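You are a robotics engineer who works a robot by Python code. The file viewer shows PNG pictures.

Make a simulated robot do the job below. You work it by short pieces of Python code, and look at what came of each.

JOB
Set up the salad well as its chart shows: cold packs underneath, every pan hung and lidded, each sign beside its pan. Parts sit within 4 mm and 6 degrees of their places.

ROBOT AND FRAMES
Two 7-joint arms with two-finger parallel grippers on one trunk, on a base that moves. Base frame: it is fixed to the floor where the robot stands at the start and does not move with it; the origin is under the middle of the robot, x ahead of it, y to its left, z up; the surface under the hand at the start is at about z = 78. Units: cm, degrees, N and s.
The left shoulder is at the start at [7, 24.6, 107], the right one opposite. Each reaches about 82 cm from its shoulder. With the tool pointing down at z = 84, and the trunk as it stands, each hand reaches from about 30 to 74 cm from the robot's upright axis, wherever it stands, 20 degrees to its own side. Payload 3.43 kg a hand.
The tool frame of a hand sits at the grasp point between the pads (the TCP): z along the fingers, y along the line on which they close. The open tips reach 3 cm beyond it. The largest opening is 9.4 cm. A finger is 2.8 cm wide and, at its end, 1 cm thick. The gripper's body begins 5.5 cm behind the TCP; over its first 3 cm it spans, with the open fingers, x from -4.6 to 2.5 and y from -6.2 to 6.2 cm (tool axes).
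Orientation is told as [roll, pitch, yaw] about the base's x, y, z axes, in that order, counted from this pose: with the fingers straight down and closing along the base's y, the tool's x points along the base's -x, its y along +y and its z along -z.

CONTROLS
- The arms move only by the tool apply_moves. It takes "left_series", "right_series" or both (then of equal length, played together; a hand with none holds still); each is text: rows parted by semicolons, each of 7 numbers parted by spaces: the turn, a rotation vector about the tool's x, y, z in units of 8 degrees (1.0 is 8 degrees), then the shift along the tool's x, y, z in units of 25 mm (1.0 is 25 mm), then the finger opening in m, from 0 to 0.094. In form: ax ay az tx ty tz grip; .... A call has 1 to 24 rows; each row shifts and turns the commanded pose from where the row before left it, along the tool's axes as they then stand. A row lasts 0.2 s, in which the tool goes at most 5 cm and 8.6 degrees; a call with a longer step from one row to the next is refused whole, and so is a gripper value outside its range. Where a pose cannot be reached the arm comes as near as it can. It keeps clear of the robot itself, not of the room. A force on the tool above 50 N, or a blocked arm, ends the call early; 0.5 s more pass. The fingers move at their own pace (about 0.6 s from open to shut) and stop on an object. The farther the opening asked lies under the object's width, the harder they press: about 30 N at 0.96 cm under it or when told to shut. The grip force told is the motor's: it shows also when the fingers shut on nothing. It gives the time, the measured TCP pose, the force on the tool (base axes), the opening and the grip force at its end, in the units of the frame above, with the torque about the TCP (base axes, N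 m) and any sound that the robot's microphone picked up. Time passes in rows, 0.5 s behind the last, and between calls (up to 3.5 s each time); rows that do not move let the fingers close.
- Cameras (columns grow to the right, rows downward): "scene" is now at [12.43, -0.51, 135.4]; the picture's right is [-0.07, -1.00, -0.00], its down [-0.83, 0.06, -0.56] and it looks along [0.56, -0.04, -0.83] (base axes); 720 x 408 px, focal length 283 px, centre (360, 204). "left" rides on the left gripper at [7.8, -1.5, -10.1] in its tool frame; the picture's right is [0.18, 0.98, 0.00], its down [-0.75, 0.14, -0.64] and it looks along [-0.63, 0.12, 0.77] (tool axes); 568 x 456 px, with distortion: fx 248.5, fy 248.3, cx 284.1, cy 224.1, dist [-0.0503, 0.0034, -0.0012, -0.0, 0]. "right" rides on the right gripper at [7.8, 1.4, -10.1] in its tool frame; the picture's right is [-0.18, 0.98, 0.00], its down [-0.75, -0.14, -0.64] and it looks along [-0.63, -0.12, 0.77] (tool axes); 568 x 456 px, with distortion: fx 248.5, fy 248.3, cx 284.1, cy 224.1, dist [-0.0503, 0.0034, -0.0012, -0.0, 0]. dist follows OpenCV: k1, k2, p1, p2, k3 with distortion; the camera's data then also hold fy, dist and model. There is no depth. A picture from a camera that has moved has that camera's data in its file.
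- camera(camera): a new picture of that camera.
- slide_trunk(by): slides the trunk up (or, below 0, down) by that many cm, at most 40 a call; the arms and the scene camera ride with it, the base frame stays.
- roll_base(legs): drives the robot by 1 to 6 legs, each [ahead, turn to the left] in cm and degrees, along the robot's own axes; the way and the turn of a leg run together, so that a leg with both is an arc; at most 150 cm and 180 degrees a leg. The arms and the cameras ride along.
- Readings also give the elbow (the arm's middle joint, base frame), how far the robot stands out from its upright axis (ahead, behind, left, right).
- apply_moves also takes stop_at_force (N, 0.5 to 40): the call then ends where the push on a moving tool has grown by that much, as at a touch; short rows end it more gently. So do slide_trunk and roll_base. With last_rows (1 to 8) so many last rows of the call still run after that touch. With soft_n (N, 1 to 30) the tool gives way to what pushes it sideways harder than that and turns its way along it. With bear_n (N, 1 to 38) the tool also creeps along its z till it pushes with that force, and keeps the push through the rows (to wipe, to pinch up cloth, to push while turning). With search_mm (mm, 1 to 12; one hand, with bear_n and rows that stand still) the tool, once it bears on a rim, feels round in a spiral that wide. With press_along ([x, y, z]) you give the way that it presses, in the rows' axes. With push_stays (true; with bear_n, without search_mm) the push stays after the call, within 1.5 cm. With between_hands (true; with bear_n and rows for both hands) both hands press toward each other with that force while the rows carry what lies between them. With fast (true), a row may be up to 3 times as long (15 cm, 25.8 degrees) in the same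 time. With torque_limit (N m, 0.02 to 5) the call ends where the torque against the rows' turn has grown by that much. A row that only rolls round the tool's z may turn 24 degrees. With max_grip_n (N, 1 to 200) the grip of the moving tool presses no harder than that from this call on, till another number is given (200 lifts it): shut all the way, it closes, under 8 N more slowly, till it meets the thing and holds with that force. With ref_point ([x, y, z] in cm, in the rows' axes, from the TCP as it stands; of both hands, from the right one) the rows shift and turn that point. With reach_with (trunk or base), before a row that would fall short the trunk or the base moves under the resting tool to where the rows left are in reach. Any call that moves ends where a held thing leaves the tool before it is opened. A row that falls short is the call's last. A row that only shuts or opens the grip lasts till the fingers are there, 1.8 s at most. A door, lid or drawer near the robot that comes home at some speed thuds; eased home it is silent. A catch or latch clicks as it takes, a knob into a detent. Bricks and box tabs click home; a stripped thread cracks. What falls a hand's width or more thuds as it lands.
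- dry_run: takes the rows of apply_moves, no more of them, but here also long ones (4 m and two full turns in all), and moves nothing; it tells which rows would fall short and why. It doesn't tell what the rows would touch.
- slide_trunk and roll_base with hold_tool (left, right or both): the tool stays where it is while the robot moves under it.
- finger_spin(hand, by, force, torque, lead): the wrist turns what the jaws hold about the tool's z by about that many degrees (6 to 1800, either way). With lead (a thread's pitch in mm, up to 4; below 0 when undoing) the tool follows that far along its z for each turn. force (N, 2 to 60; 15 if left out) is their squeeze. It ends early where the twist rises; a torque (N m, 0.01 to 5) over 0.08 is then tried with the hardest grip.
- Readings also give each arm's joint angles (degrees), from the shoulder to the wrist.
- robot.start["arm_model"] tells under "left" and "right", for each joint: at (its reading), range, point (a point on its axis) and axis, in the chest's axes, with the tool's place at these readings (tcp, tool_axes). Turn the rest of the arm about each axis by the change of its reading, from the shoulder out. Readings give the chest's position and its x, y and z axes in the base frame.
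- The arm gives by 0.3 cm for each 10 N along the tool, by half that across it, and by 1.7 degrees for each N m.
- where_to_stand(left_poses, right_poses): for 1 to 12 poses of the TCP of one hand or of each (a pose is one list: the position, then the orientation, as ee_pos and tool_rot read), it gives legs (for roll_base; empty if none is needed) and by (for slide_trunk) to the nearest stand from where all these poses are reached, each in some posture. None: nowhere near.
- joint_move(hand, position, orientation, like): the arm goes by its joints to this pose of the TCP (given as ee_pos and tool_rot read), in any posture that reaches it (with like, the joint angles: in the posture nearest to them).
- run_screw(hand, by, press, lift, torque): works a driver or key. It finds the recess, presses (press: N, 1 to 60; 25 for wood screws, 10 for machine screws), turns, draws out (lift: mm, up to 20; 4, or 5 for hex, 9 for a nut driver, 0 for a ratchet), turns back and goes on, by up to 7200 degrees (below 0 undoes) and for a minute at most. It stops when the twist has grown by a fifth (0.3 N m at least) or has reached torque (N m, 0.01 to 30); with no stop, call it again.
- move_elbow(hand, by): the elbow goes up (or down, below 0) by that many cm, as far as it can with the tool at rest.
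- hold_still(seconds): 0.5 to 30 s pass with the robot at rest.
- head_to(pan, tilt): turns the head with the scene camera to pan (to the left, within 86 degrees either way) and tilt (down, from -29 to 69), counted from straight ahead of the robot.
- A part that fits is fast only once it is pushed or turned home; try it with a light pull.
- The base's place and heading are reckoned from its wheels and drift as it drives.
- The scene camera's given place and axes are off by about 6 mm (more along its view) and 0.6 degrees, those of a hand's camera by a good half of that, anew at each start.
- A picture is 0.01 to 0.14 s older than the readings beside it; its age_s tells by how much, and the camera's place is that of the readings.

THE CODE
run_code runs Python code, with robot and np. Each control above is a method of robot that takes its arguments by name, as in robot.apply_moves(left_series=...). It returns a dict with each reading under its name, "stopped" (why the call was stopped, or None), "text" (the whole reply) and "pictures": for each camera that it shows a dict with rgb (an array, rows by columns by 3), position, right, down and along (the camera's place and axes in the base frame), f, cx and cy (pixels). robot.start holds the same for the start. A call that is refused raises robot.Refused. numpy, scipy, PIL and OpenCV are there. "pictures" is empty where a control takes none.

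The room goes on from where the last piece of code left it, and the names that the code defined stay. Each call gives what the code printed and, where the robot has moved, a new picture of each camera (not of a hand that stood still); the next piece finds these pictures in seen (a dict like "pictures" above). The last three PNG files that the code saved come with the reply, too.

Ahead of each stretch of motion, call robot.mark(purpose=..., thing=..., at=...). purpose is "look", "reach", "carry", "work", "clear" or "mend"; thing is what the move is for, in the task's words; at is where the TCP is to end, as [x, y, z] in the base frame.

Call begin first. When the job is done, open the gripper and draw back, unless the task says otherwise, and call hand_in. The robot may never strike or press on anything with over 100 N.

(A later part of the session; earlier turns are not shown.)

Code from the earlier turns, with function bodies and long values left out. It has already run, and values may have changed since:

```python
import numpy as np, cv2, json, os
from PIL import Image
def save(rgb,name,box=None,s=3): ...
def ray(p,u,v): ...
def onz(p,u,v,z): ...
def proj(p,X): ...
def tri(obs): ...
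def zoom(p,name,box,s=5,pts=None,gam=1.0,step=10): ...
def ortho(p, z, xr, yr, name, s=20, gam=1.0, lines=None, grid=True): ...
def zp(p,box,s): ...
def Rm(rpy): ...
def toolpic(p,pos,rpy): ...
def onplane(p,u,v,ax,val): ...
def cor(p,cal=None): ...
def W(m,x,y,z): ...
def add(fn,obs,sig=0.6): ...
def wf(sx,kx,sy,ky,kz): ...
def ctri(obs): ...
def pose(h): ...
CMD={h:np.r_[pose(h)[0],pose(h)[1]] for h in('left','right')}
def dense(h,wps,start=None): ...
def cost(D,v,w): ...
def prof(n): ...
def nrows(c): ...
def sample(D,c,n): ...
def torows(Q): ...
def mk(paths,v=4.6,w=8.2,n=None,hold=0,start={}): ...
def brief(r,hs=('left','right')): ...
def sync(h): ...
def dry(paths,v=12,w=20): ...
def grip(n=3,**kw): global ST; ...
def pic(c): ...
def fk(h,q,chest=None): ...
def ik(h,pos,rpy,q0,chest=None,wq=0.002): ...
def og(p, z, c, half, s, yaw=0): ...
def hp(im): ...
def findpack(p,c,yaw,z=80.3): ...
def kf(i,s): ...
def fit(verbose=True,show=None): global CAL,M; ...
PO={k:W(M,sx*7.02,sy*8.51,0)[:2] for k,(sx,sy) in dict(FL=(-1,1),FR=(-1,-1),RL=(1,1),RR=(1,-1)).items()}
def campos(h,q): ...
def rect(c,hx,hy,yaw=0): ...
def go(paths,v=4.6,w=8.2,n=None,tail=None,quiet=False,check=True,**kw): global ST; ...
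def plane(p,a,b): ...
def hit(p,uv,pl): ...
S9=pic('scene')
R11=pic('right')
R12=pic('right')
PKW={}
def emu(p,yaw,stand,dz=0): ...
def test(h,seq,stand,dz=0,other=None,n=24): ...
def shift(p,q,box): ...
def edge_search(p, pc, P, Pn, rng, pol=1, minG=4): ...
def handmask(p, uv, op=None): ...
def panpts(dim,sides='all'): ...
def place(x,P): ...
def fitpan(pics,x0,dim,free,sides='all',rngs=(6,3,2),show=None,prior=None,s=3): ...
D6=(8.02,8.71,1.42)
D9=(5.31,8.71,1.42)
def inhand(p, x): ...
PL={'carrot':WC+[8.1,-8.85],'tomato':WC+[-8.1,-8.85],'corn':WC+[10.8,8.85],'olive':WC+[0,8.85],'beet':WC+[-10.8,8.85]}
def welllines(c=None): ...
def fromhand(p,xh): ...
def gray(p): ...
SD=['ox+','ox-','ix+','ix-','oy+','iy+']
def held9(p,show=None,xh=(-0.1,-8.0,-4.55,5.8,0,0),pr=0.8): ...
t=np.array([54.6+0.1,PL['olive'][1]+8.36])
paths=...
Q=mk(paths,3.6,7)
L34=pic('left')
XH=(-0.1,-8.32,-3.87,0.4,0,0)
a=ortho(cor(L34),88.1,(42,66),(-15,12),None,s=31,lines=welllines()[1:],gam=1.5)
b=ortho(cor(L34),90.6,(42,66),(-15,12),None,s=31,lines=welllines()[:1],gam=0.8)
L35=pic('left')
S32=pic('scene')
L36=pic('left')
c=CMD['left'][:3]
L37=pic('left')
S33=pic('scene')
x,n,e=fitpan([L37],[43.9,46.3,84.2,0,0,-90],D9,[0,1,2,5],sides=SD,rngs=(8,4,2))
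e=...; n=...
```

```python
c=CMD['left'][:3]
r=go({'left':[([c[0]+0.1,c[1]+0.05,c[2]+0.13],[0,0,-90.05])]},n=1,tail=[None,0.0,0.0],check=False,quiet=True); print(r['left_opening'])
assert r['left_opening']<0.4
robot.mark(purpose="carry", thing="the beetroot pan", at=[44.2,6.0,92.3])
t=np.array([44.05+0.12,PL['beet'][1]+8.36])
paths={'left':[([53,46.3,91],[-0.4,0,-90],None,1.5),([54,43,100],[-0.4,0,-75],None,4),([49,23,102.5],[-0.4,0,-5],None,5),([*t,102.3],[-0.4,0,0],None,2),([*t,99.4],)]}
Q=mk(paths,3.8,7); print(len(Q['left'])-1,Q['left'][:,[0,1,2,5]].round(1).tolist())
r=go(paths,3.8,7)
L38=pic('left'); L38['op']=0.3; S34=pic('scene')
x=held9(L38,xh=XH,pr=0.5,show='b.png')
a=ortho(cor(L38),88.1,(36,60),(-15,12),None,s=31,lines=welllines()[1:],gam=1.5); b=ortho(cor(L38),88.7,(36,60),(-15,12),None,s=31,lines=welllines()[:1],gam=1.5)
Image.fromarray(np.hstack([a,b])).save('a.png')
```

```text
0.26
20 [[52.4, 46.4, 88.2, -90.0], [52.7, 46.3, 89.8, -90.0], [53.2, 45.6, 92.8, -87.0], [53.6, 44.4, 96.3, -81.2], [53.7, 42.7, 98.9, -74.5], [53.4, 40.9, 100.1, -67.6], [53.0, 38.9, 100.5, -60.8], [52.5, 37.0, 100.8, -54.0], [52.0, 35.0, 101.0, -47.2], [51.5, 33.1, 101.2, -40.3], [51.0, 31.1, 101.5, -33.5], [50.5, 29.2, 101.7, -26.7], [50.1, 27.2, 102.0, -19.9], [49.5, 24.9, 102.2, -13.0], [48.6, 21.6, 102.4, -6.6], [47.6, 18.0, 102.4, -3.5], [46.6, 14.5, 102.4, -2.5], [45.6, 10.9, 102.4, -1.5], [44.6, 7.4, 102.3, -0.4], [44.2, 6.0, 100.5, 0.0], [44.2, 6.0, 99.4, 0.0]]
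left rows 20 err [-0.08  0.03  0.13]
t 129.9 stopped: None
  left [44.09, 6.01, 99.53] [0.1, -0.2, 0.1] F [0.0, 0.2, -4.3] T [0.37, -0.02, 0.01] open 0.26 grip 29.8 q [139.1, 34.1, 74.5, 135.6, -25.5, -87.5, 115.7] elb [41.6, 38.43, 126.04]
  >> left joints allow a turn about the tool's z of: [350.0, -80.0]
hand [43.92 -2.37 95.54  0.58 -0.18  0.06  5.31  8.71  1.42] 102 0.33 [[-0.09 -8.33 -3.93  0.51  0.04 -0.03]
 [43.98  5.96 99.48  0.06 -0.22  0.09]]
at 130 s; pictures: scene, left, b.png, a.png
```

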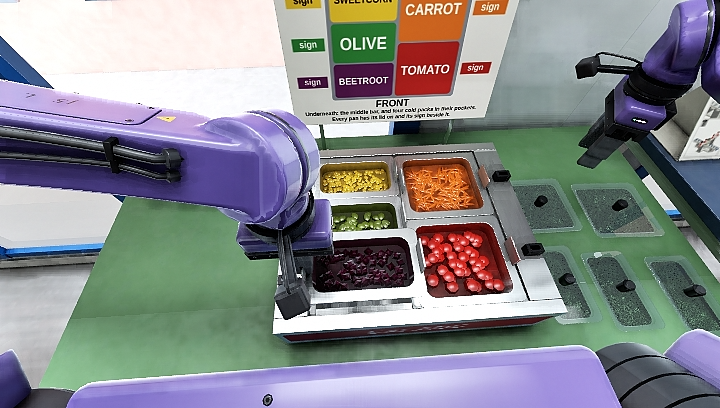

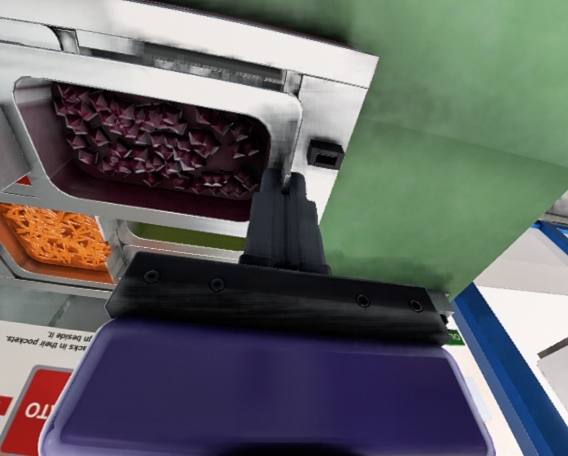

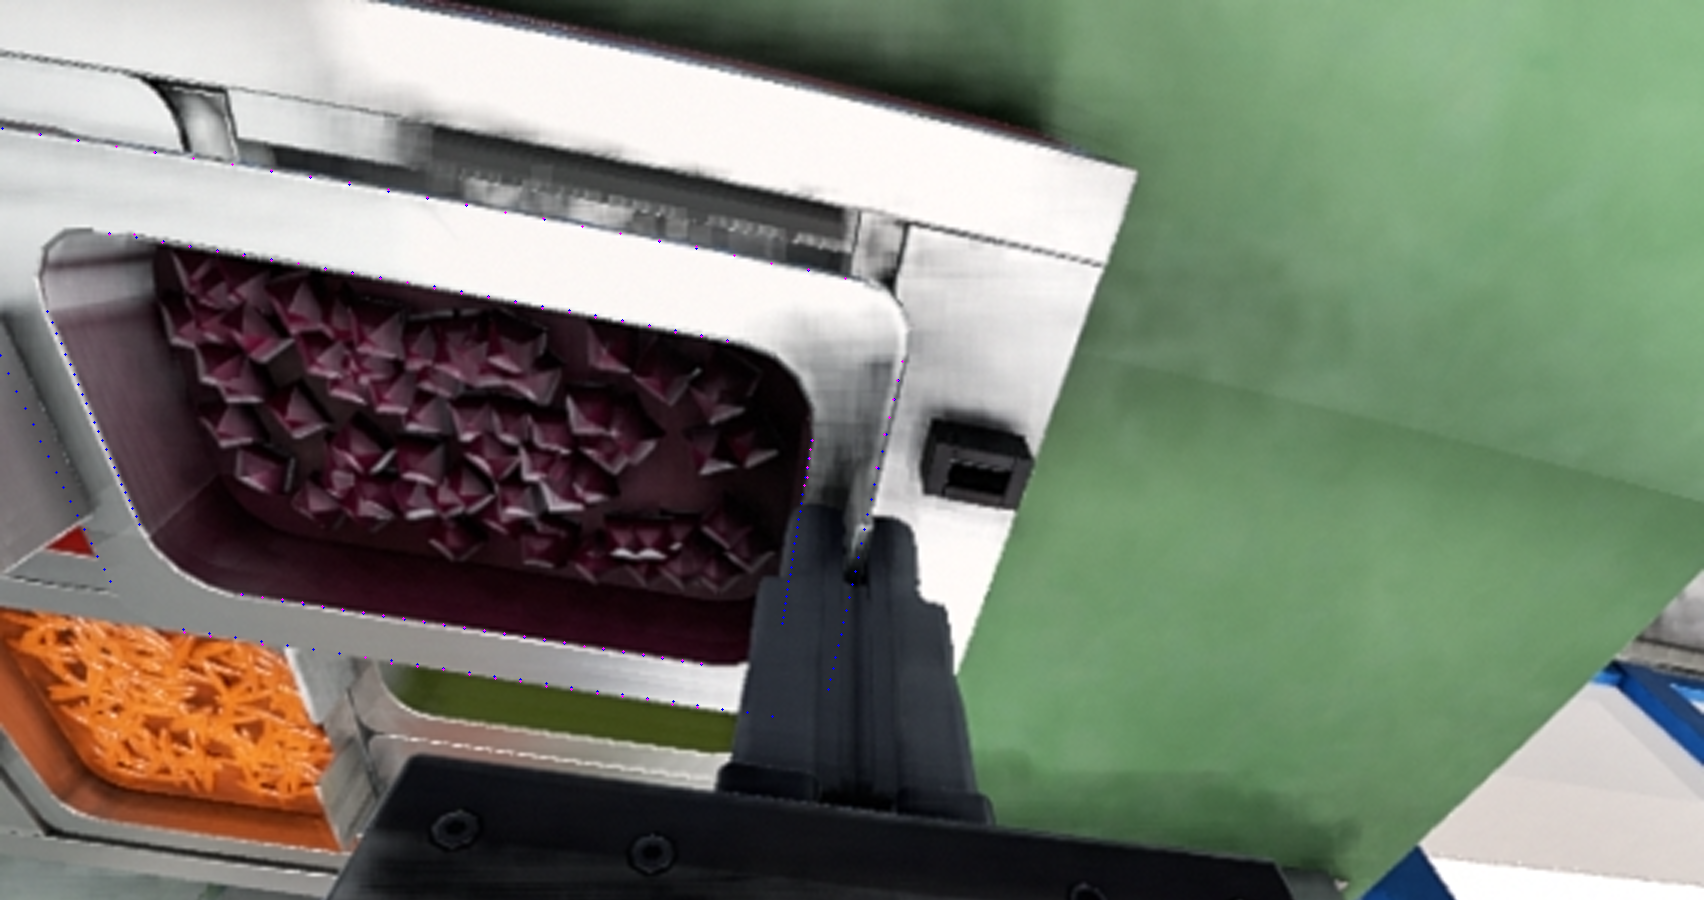

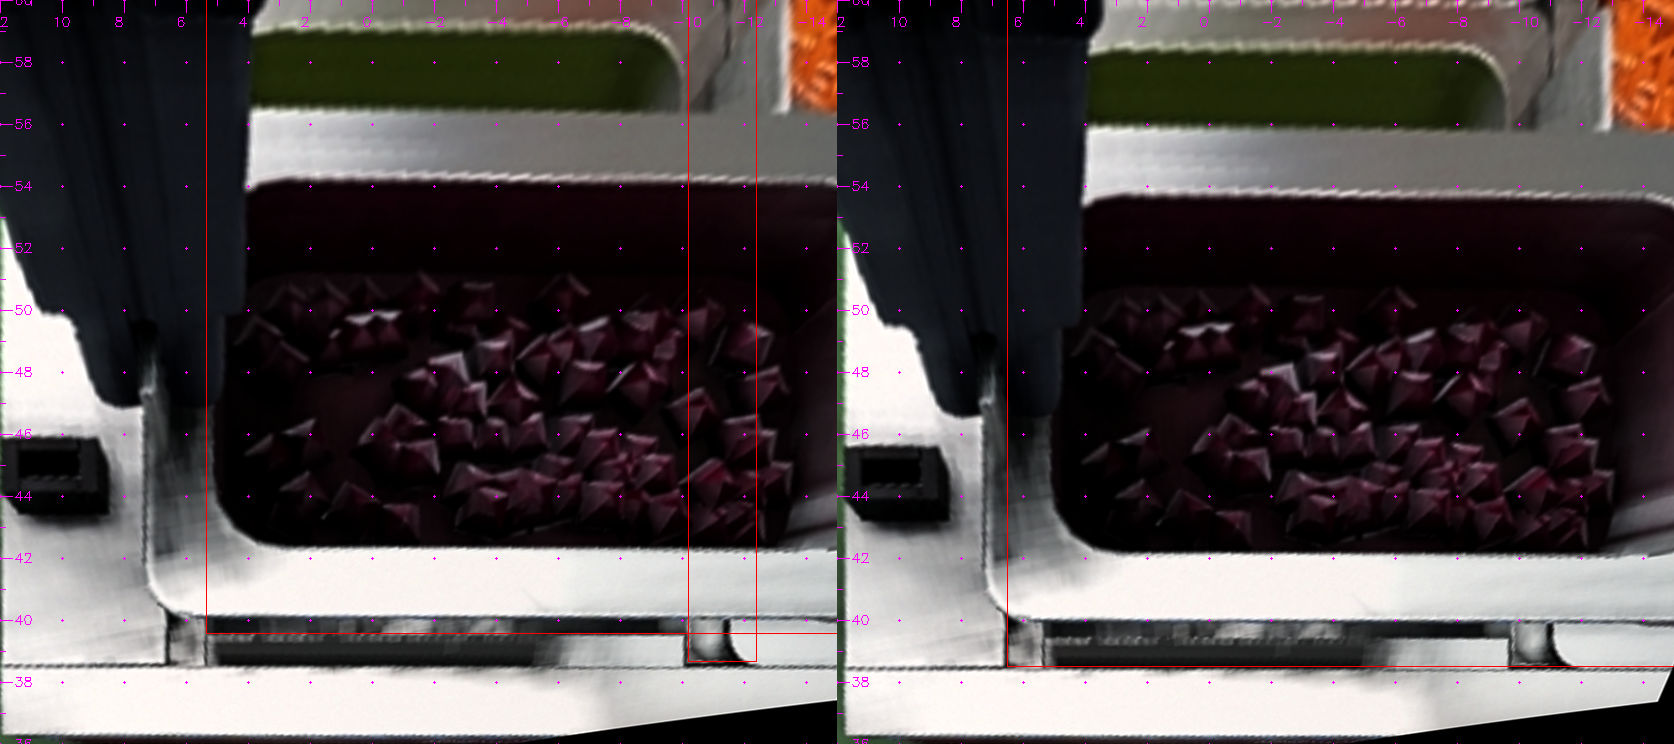

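```python
c=CMD['left'][:3]+[0.02,0.0,0]
r=go({'left':[([c[0],c[1],98.3],[-0.7,0.1,-0.05],None,0.5),([c[0],c[1],91.6],)]},n=17,stop_at_force=3.5)
L39=pic('left'); L39['op']=0.3; S35=pic('scene')
x=held9(L39,xh=XH,pr=0.3)
ortho(cor(L39),88.5,(36,53),(-15,10),'a.png',s=60,gam=1.5)
```

```text
left rows 17 err [-0.08  0.07  0.68]
t 133.7 stopped: stopped in row 17 (left hand): the force on the tool changed by as much as was asked; the commanded pose now lies on the row's line, as far along as the tool got
  left [44.11, 6.05, 92.28] [-0.9, 0.0, 0.0] F [0.0, -0.1, -4.2] T [0.42, 0.0, -0.01] open 0.26 grip 30.3 q [130.9, 31.6, 68.0, 140.0, -43.7, -77.0, 118.1] elb [44.73, 37.59, 123.59]
  >> left joints allow a turn about the tool's z of: [350.0, -100.0]
  >> stopped in row 17 (left hand): the force on the tool changed by as much as was asked; the commanded pose now lies on the row's line, as far along as the tool got
hand [43.95 -2.53 88.74 -0.45  1.32 -0.02  5.31  8.71  1.42] 103 0.19 [[-0.14 -8.33 -3.78  0.46  1.46 -0.01]
 [44.08  5.86 92.39 -0.91 -0.14  0.01]]
at 134 s; pictures: scene, left, a.png
```

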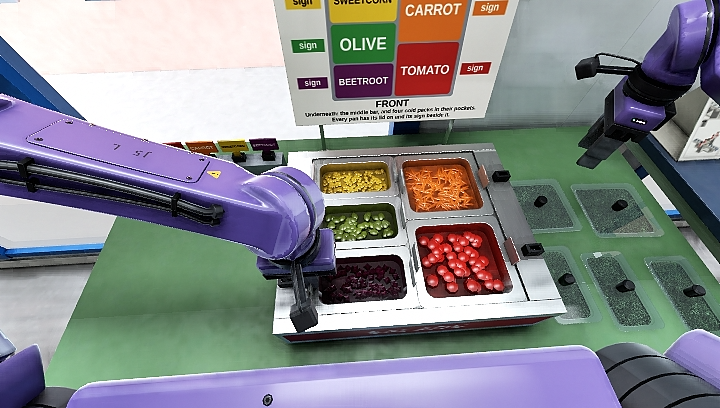

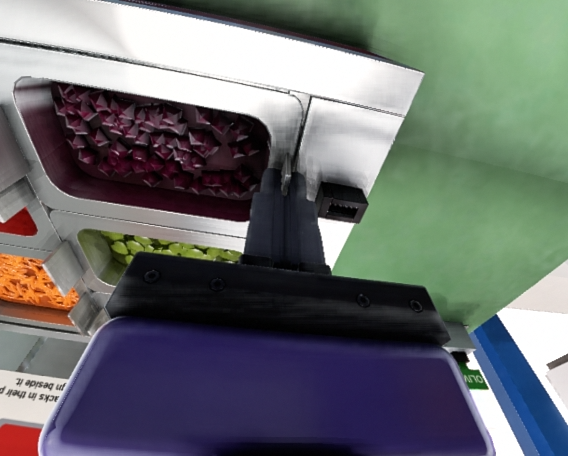

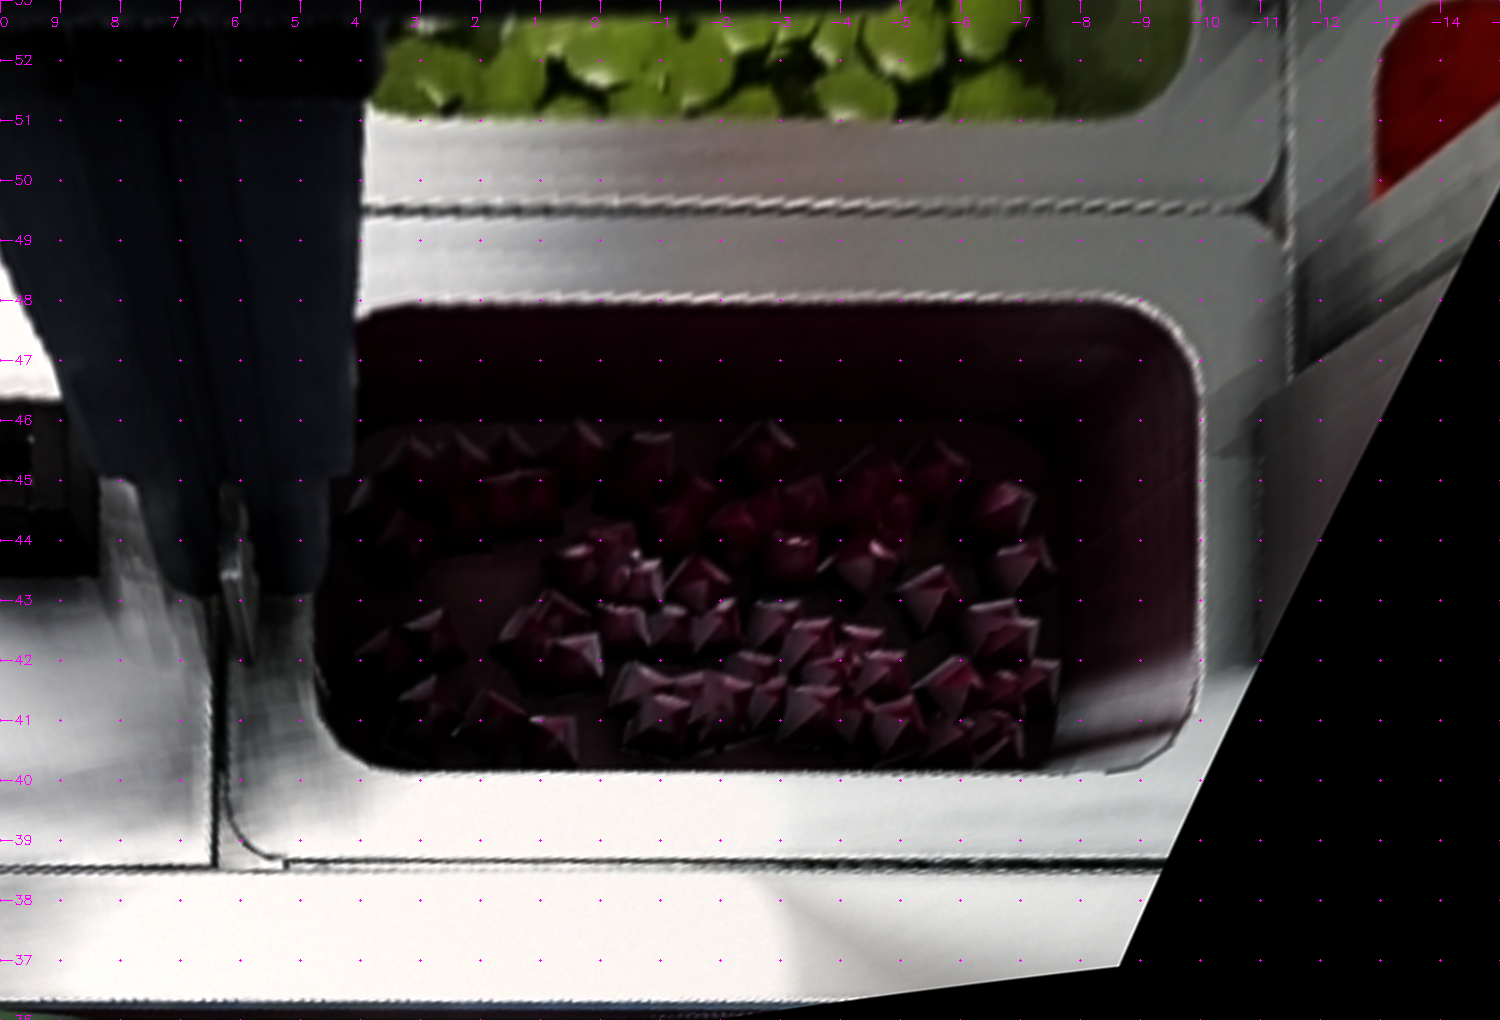

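```python
robot.mark(purpose="clear", thing="the beetroot pan", at=[70,30,100])
c=CMD['left'][:3]
r=go({'left':[([c[0],c[1],c[2]-0.06],)]},n=1,tail=[0.015,0.015],check=False,quiet=True)
r=go({'left':[([c[0],c[1],97],None,None,2),([70,26,99],[0,0,-90],0.022)]})
L40=pic('left'); L40['op']=2.2; S36=pic('scene'); R17=pic('right'); R17['op']=4.0
for k in PL:
    x2,n,e=fitpan([S36],[*PL[k],88.45,0,0,0],D9 if k in('corn','olive','beet') else D6,[0,1,5],sides=['ix+','ix-','iy+','iy-']); print(k,'scene',x2[:6].round(2),n,round(e,2),PL[k])
zoom(S36,'a.png',(270,135,570,345),5.5,gam=1.3)
zoom(R17,'b.png',(110,0,430,260),5)
zoom(R12,'c.png',(0,0,280,290),5)
```

```text
left rows 14 err [ 0.05 -0.18 -0.02]
t 137.9 stopped: None
  left [70.05, 25.82, 98.98] [0.3, 0.0, -90.2] F [0.2, 0.3, -0.3] T [0.0, 0.0, 0.0] open 2.11 grip 0.1 q [109.2, 52.6, 82.3, 94.6, -37.7, -119.0, -8.0] elb [43.24, 45.8, 113.56]
  >> left joints allow a turn about the tool's z of: [190.0, -260.0]
carrot scene [ 62.7  -19.96  88.45   0.     0.     0.11] 96 0.21 [ 62.78 -20.17]
tomato scene [ 46.49 -20.06  88.45   0.     0.     0.  ] 96 0.2 [ 46.58 -20.17]
corn scene [65.49 -2.35 88.45  0.    0.   -0.03] 95 0.12 [65.58 -2.38]
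olive scene [54.83 -2.41 88.45  0.    0.   -0.14] 94 0.12 [54.78 -2.38]
beet scene [43.95 -2.41 88.45  0.    0.    0.09] 96 0.16 [43.98 -2.38]
at 138 s; pictures: scene, left, a.png, b.png, c.png
```

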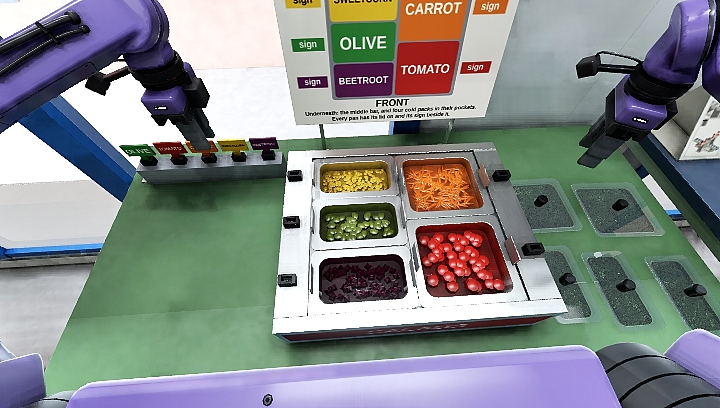

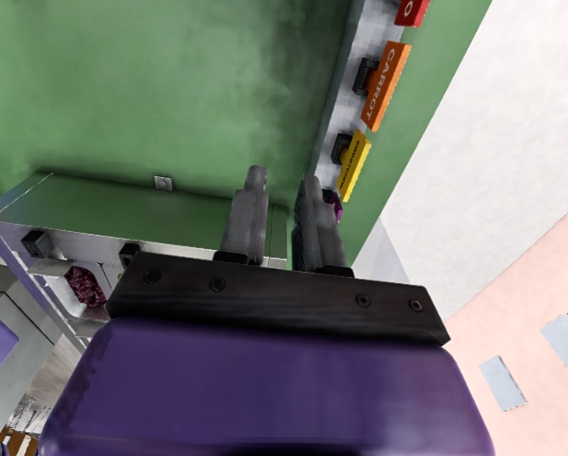

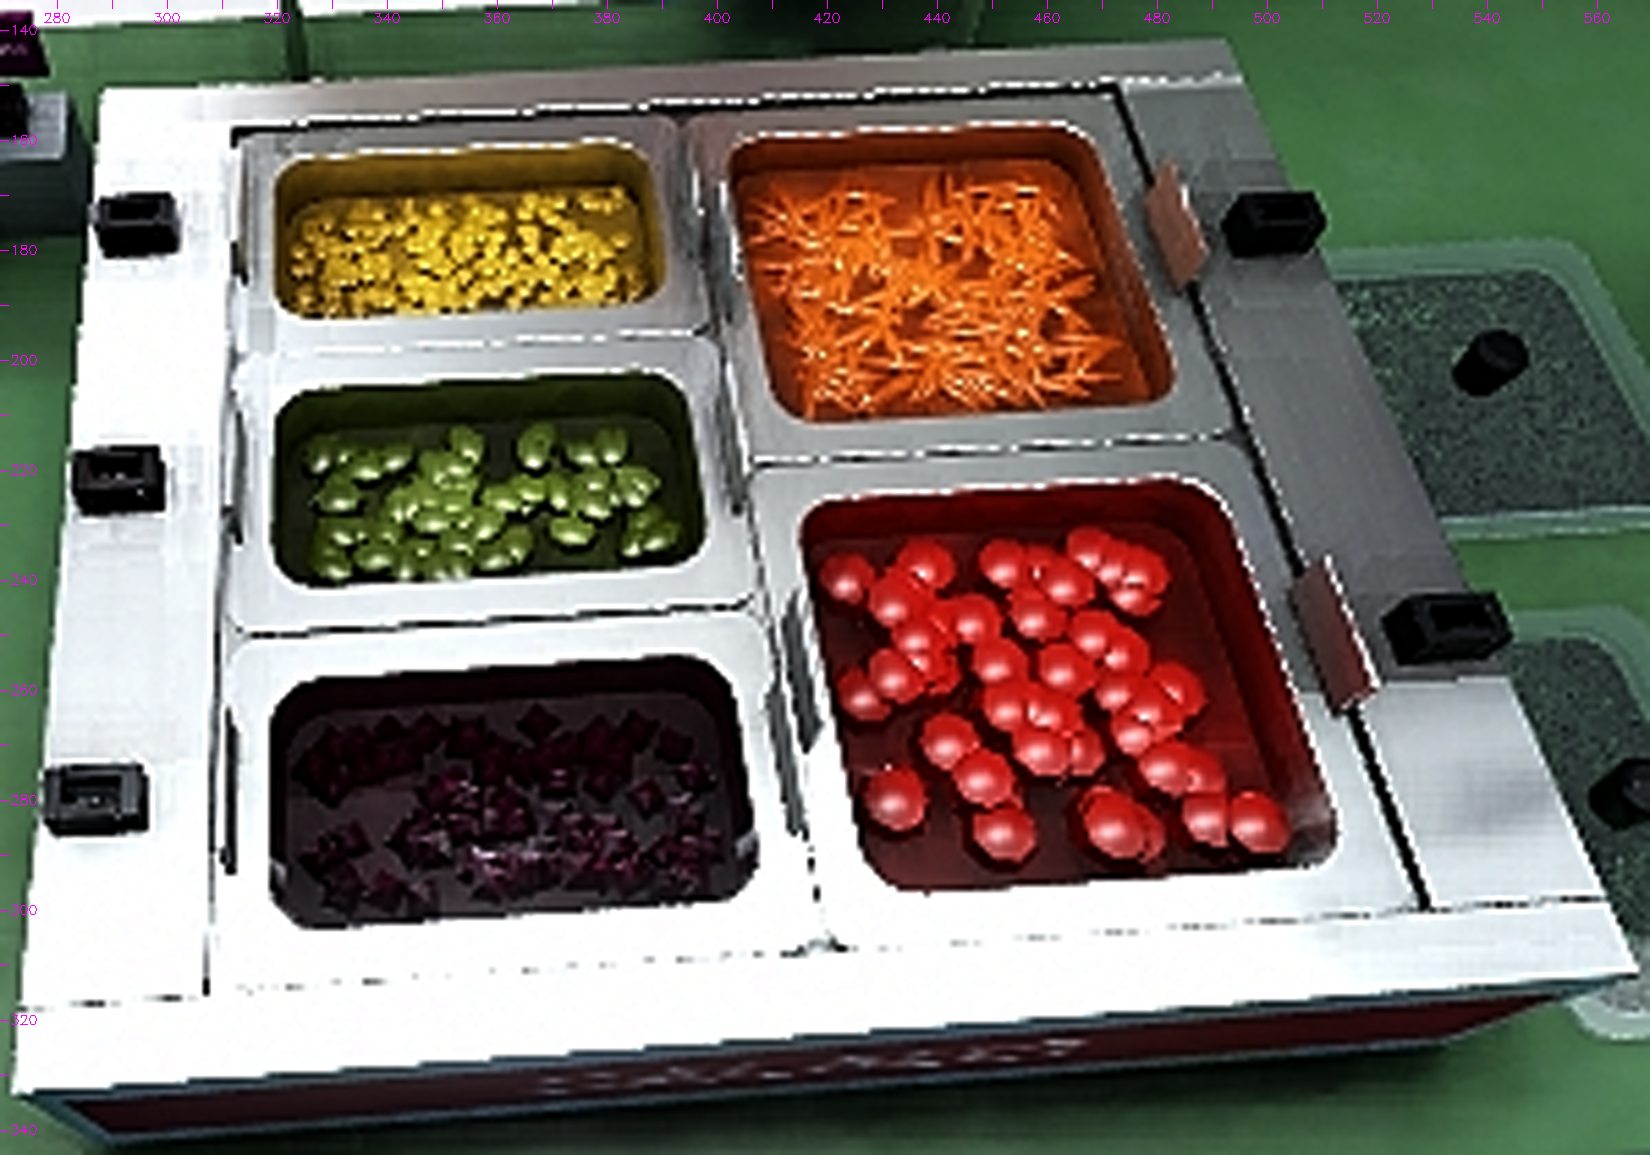

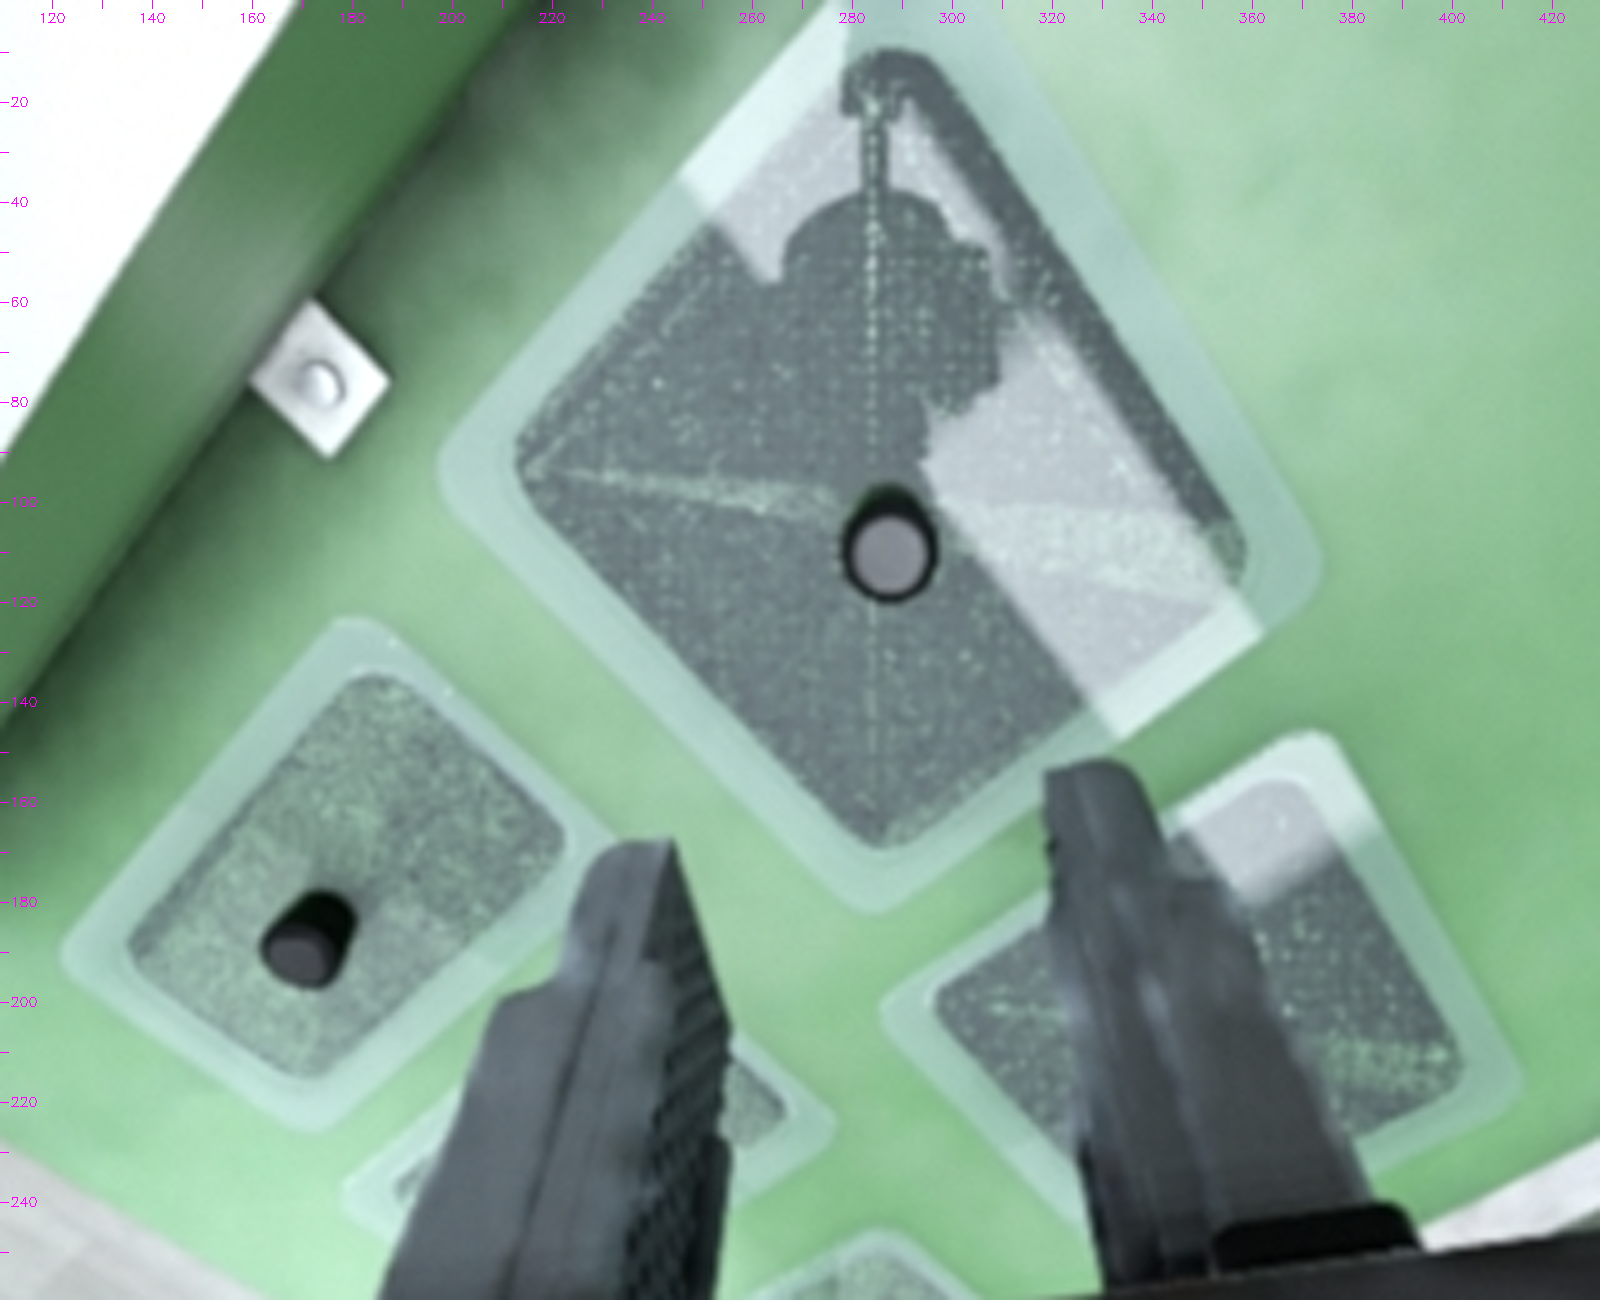

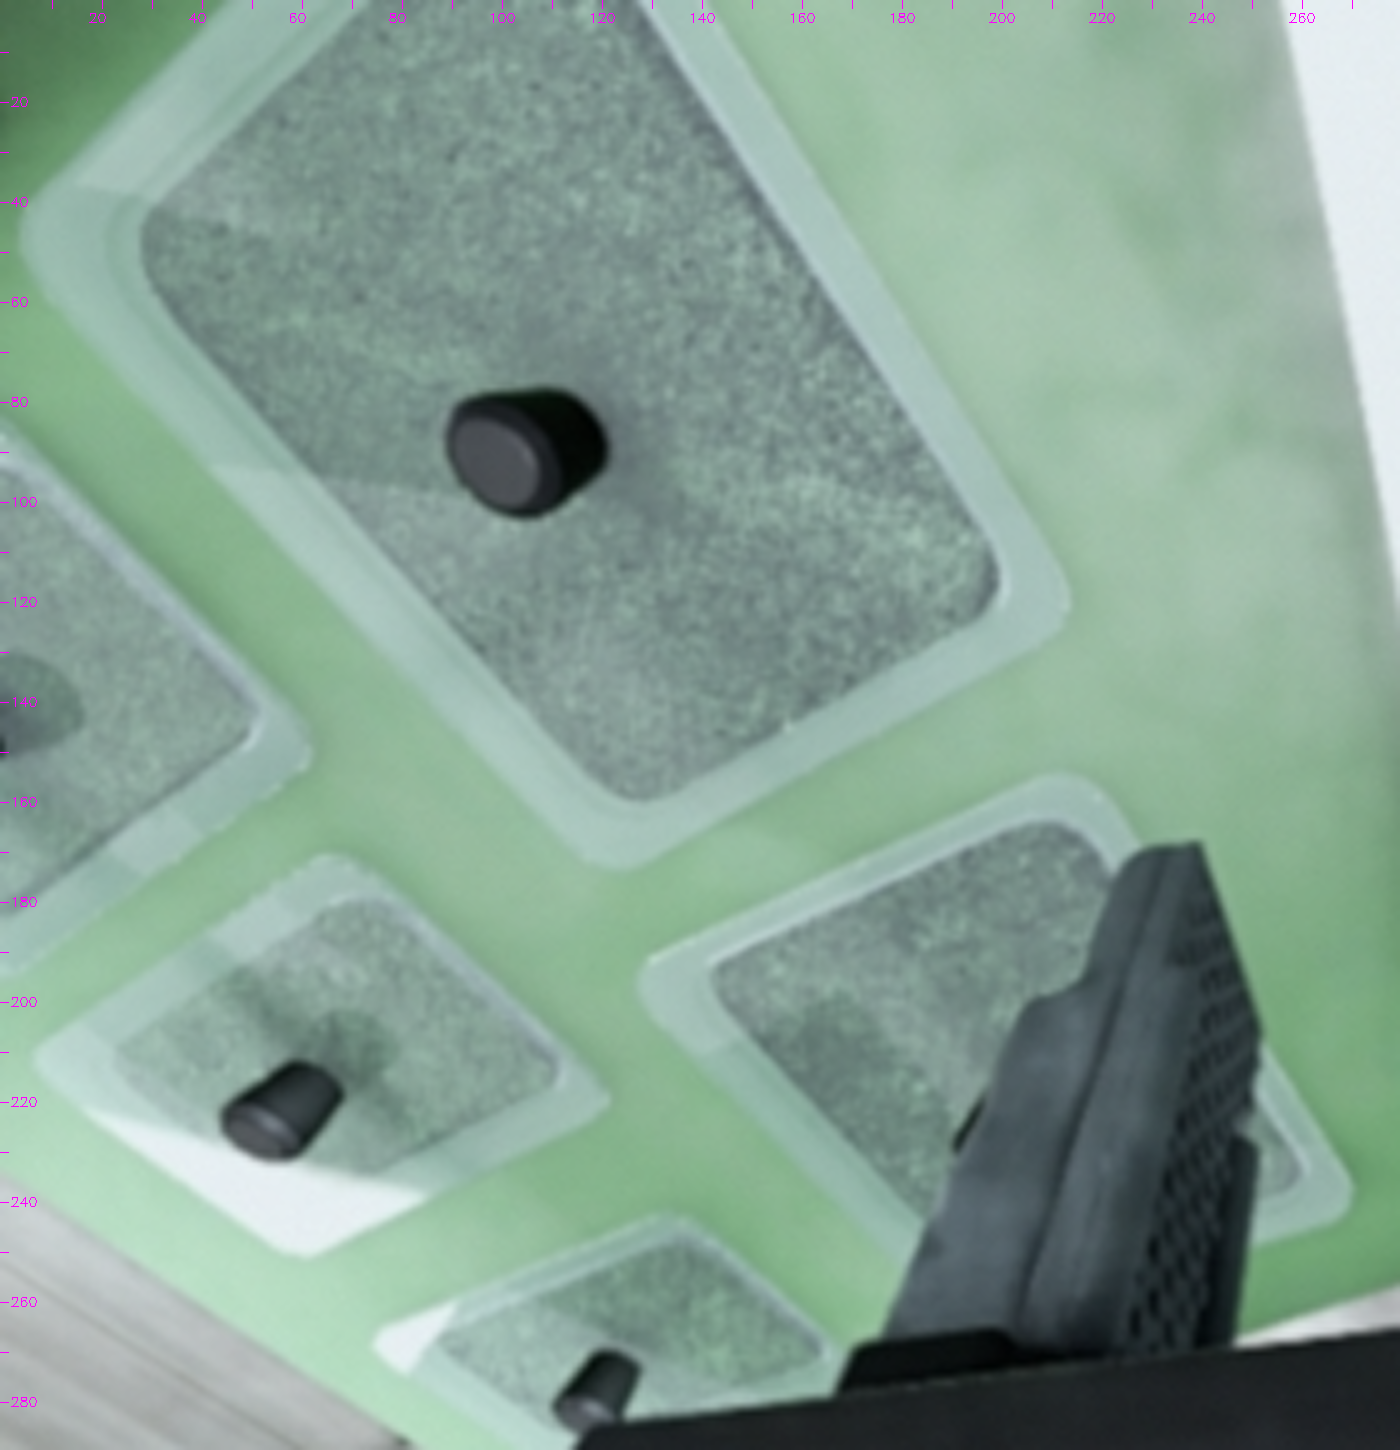

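```python
R11['op']=4.5;R12['op']=4.5
r17=zp(R17,(110,0),5); r12=zp(R12,(0,0),5); s36=zp(S36,(270,135),5.5)
print('A top',ctri([r17(889,552),r12(492,462),s36(1505,349)]))
OS=['ox+','ox-','oy+','oy-']
LID={}
for k,c,yaw,dim,pics in [('A',(62.3,-45.5),0,(7.25,7.7,1),[R17,R12,R11]),('B',(60,-63.3),-3,(7.25,7.7,1),[R11,R12,R17]),('C',(43.8,-43.2),-90,(4.5,7.7,1),[R17,R11]),('D',(41.9,-54.1),-90,(4.5,7.7,1),[R11,R12]),('E',(40,-66.7),-90,(4.5,7.7,1),[R11,R12,S36])]:
    x,n,e=fitpan(pics,[*c,79.1,0,0,yaw],dim,[0,1,2,5,6,7],sides=OS,rngs=(5,3,2)); print(k,x.round(2),n,round(e,2)); LID[k]=x
    for p in pics+[S9]:
        x2,n,e=fitpan([p],x[:6],x[6:],[0,1,5],sides=OS,rngs=(3,2)); print('    ',p['cam'],x2[[0,1,5]].round(2),n,round(e,2))
ims=[ortho(cor(p),79.2,(34,72),(-72,-36),None,s=23,lines=[rect(x,x[6],x[7],x[5]) for x in LID.values()]) for p in (R17,R11)]
Image.fromarray(np.hstack(ims)).save('a.png')
```

```text
A top (array([ 62.10892986, -45.44003071,  81.19576273]), [0.1, 0.04, 0.13])
A [ 62.27 -45.44  78.76   0.     0.     0.09   7.42   7.76   1.  ] 145 0.17
     right [ 62.26 -45.43   0.08] 61 0.21
     right [ 62.27 -45.45   0.06] 77 0.13
     right [ 67.4  -52.6  -10.94] 4 0.14
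     scene [ 62.   -45.65  -0.49] 65 0.17
B [ 59.87 -63.38  78.73   0.     0.    -2.07   7.29   7.9    1.  ] 143 0.2
     right [ 59.9  -63.53  -2.26] 48 0.13
     right [ 59.84 -63.39  -2.16] 38 0.1
     right [ 59.85 -63.28  -2.28] 60 0.15
     scene [ 59.72 -63.47  -1.58] 95 0.31
C [ 43.14 -43.04  77.93   0.     0.   -90.16   4.78   8.1    1.  ] 145 0.23
     right [ 43.07 -43.04 -90.16] 74 0.05
     right [ 43.17 -43.05 -90.25] 71 0.17
     scene [ 44.02 -43.42 -89.12] 14 0.17
D [ 41.73 -54.12  78.73   0.     0.   -90.41   4.54   7.88   1.  ] 152 0.34
     right [ 41.73 -54.13 -89.94] 87 0.19
     right [ 41.79 -53.9  -90.82] 85 0.45
     scene [ 41.64 -54.17 -91.8 ] 90 0.4
E [ 39.95 -66.57  79.13   0.     0.   -89.69   4.72   7.42   1.  ] 92 0.35
     right [ 46.24 -64.78 -92.51] 1 0.0
     right [ 39.96 -66.59 -90.21] 26 0.31
     scene [ 39.93 -66.55 -89.66] 56 0.29
     scene [ 39.92 -66.66 -89.8 ] 54 0.19
at 138 s; pictures: a.png
```

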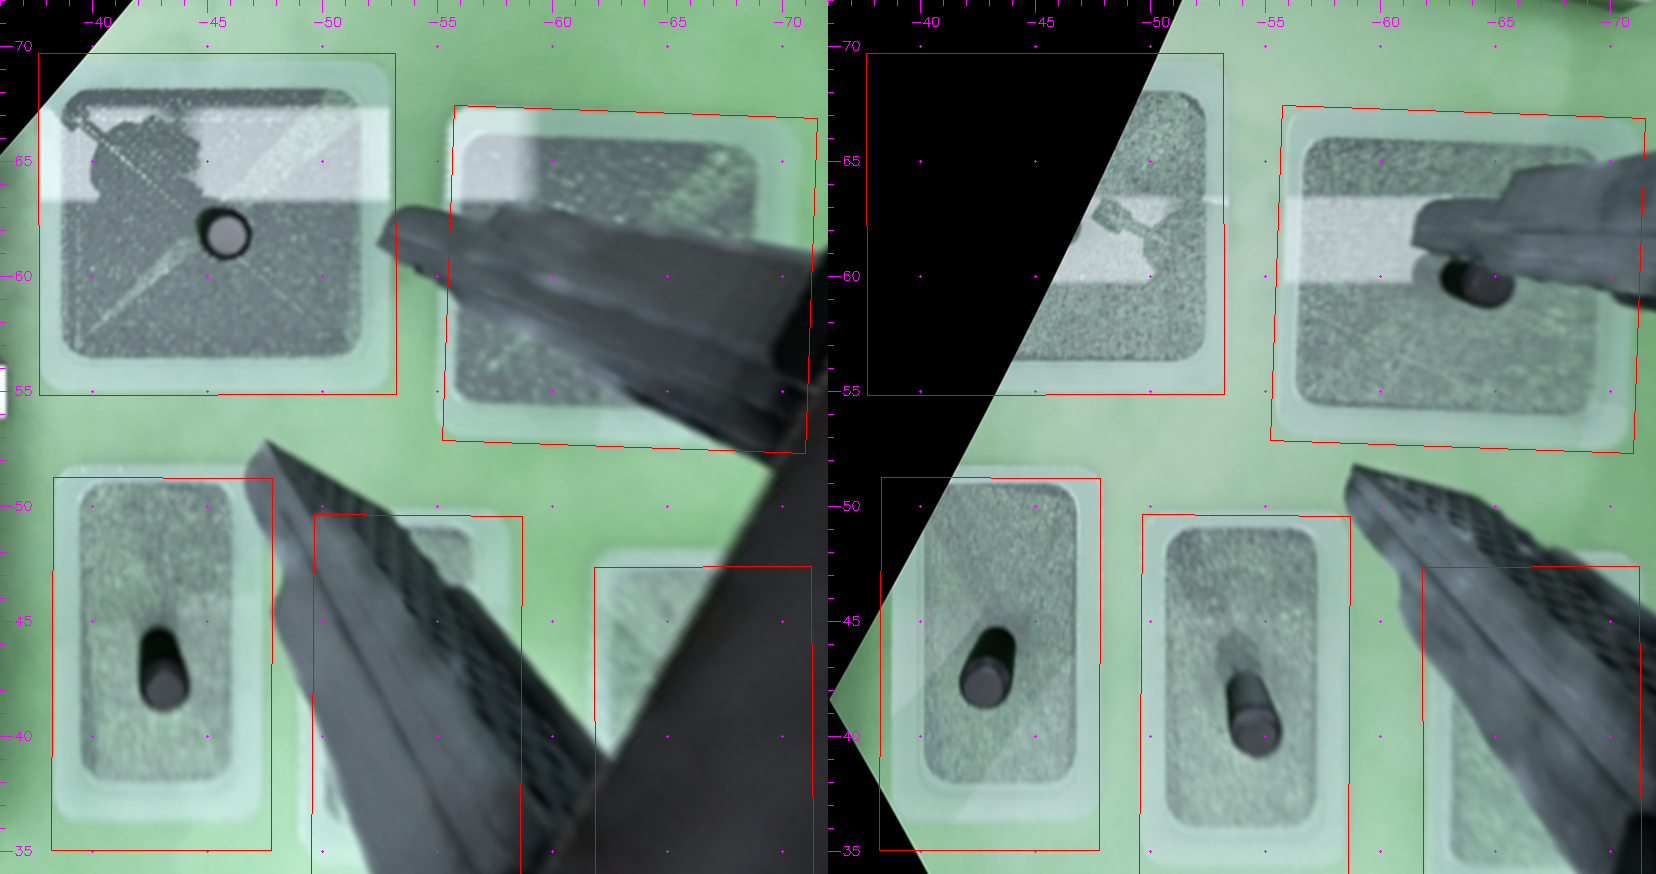

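```python
import inspect
R50=pic('right'); S50=pic('scene')
from PIL import Image
Image.fromarray(R50['rgb']).resize((1136,912),Image.LANCZOS).save('r50.png')
Image.fromarray(S50['rgb']).resize((1440,816),Image.LANCZOS).save('s50.png')
print(pose('right'), pose('left'))
```

```text
(array([ 62.2 , -45.42,  99.13]), array([  -0.3,   -0.3, -119.9])) (array([70.05, 25.82, 98.98]), array([  0.3,   0. , -90.2]))
at 138 s; pictures: r50.png, s50.png
```

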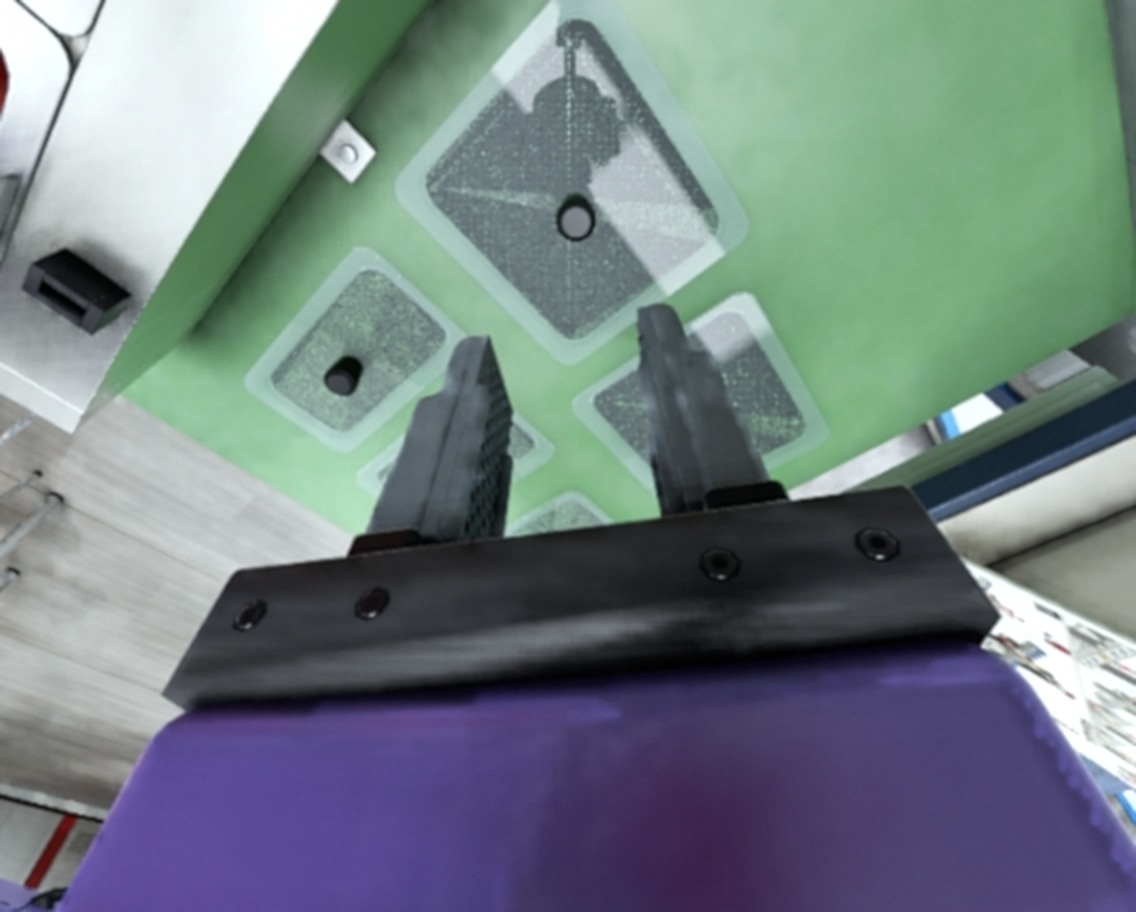

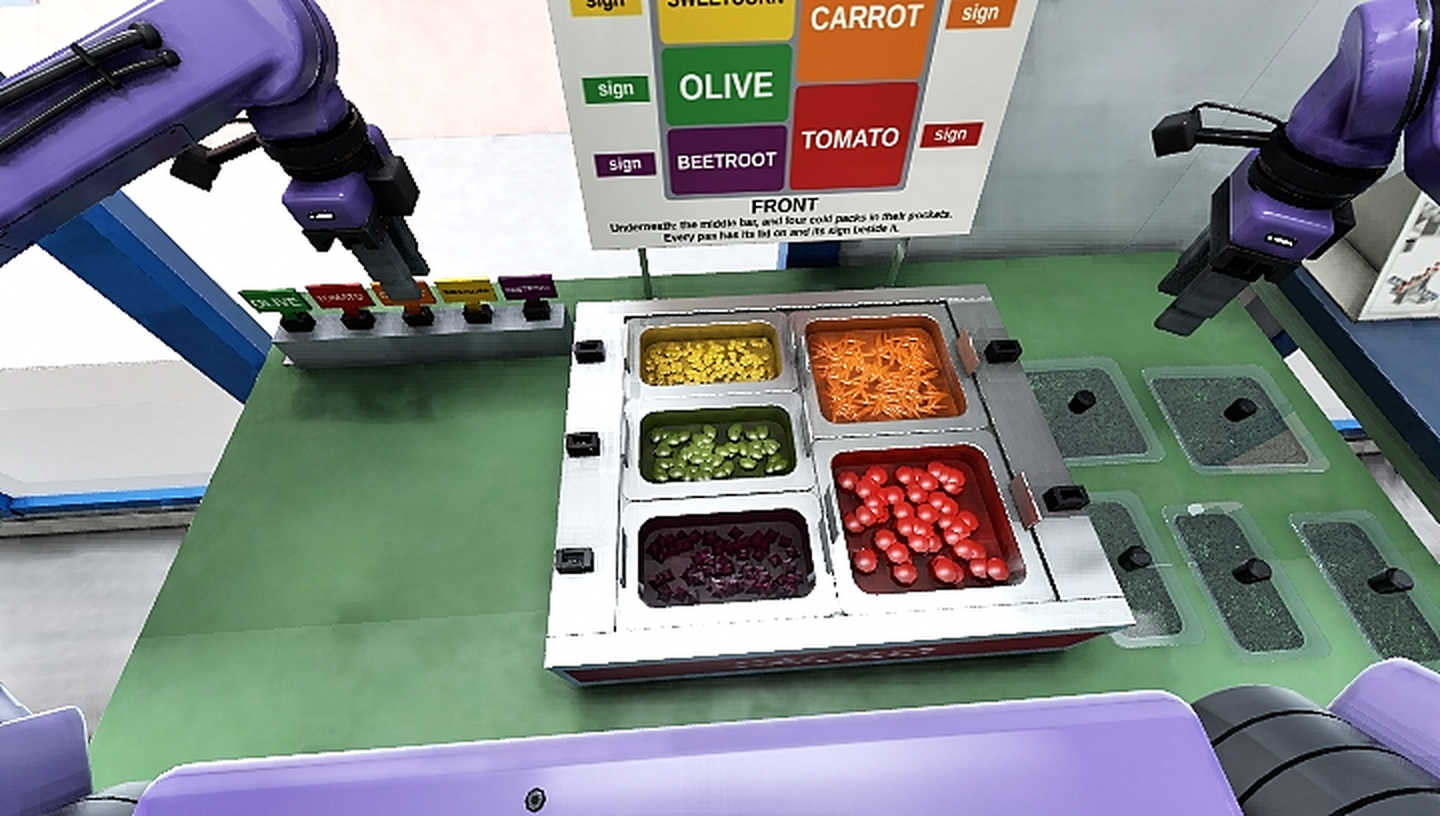

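```python
print(LID); print(OS)
R50['op']=4.07
ortho(cor(R50),78.9,(52,72),(-55,-35),'o.png',s=45)
print(onz(cor(R50),575.5/2-.5,221/2-.5,81.2))
zoom(R50,'z.png',(250,80,330,140),12)
```

```text
{'A': array([ 62.27417756, -45.43580253,  78.75607174,   0.        ,   0.        ,   0.08875029,   7.4214152 ,   7.76438931,   1.        ]), 'B': array([ 59.8705142 , -63.37744397,  78.73013926,   0.        ,   0.        ,  -2.07064441,   7.28956106,   7.89702277,   1.        ]), 'C': array([ 43.13975046, -43.04178268,  77.92735212,   0.        ,   0.        , -90.16492753,   4.78032837,   8.09524296,   1.        ]), 'D': array([ 41.7277925 , -54.11938044,  78.73458284,   0.        ,   0.        , -90.41427066,   4.54096936,   7.88159518,   1.        ]), 'E': array([ 39.94668708, -66.56615783,  79.13487741,   0.        ,   0.        , -89.68711123,   4.72110767,   7.42005141,   1.        ])}
['ox+', 'ox-', 'oy+', 'oy-']
[ 62.14702297 -45.35443941  81.2       ]
at 138 s; pictures: o.png, z.png
```

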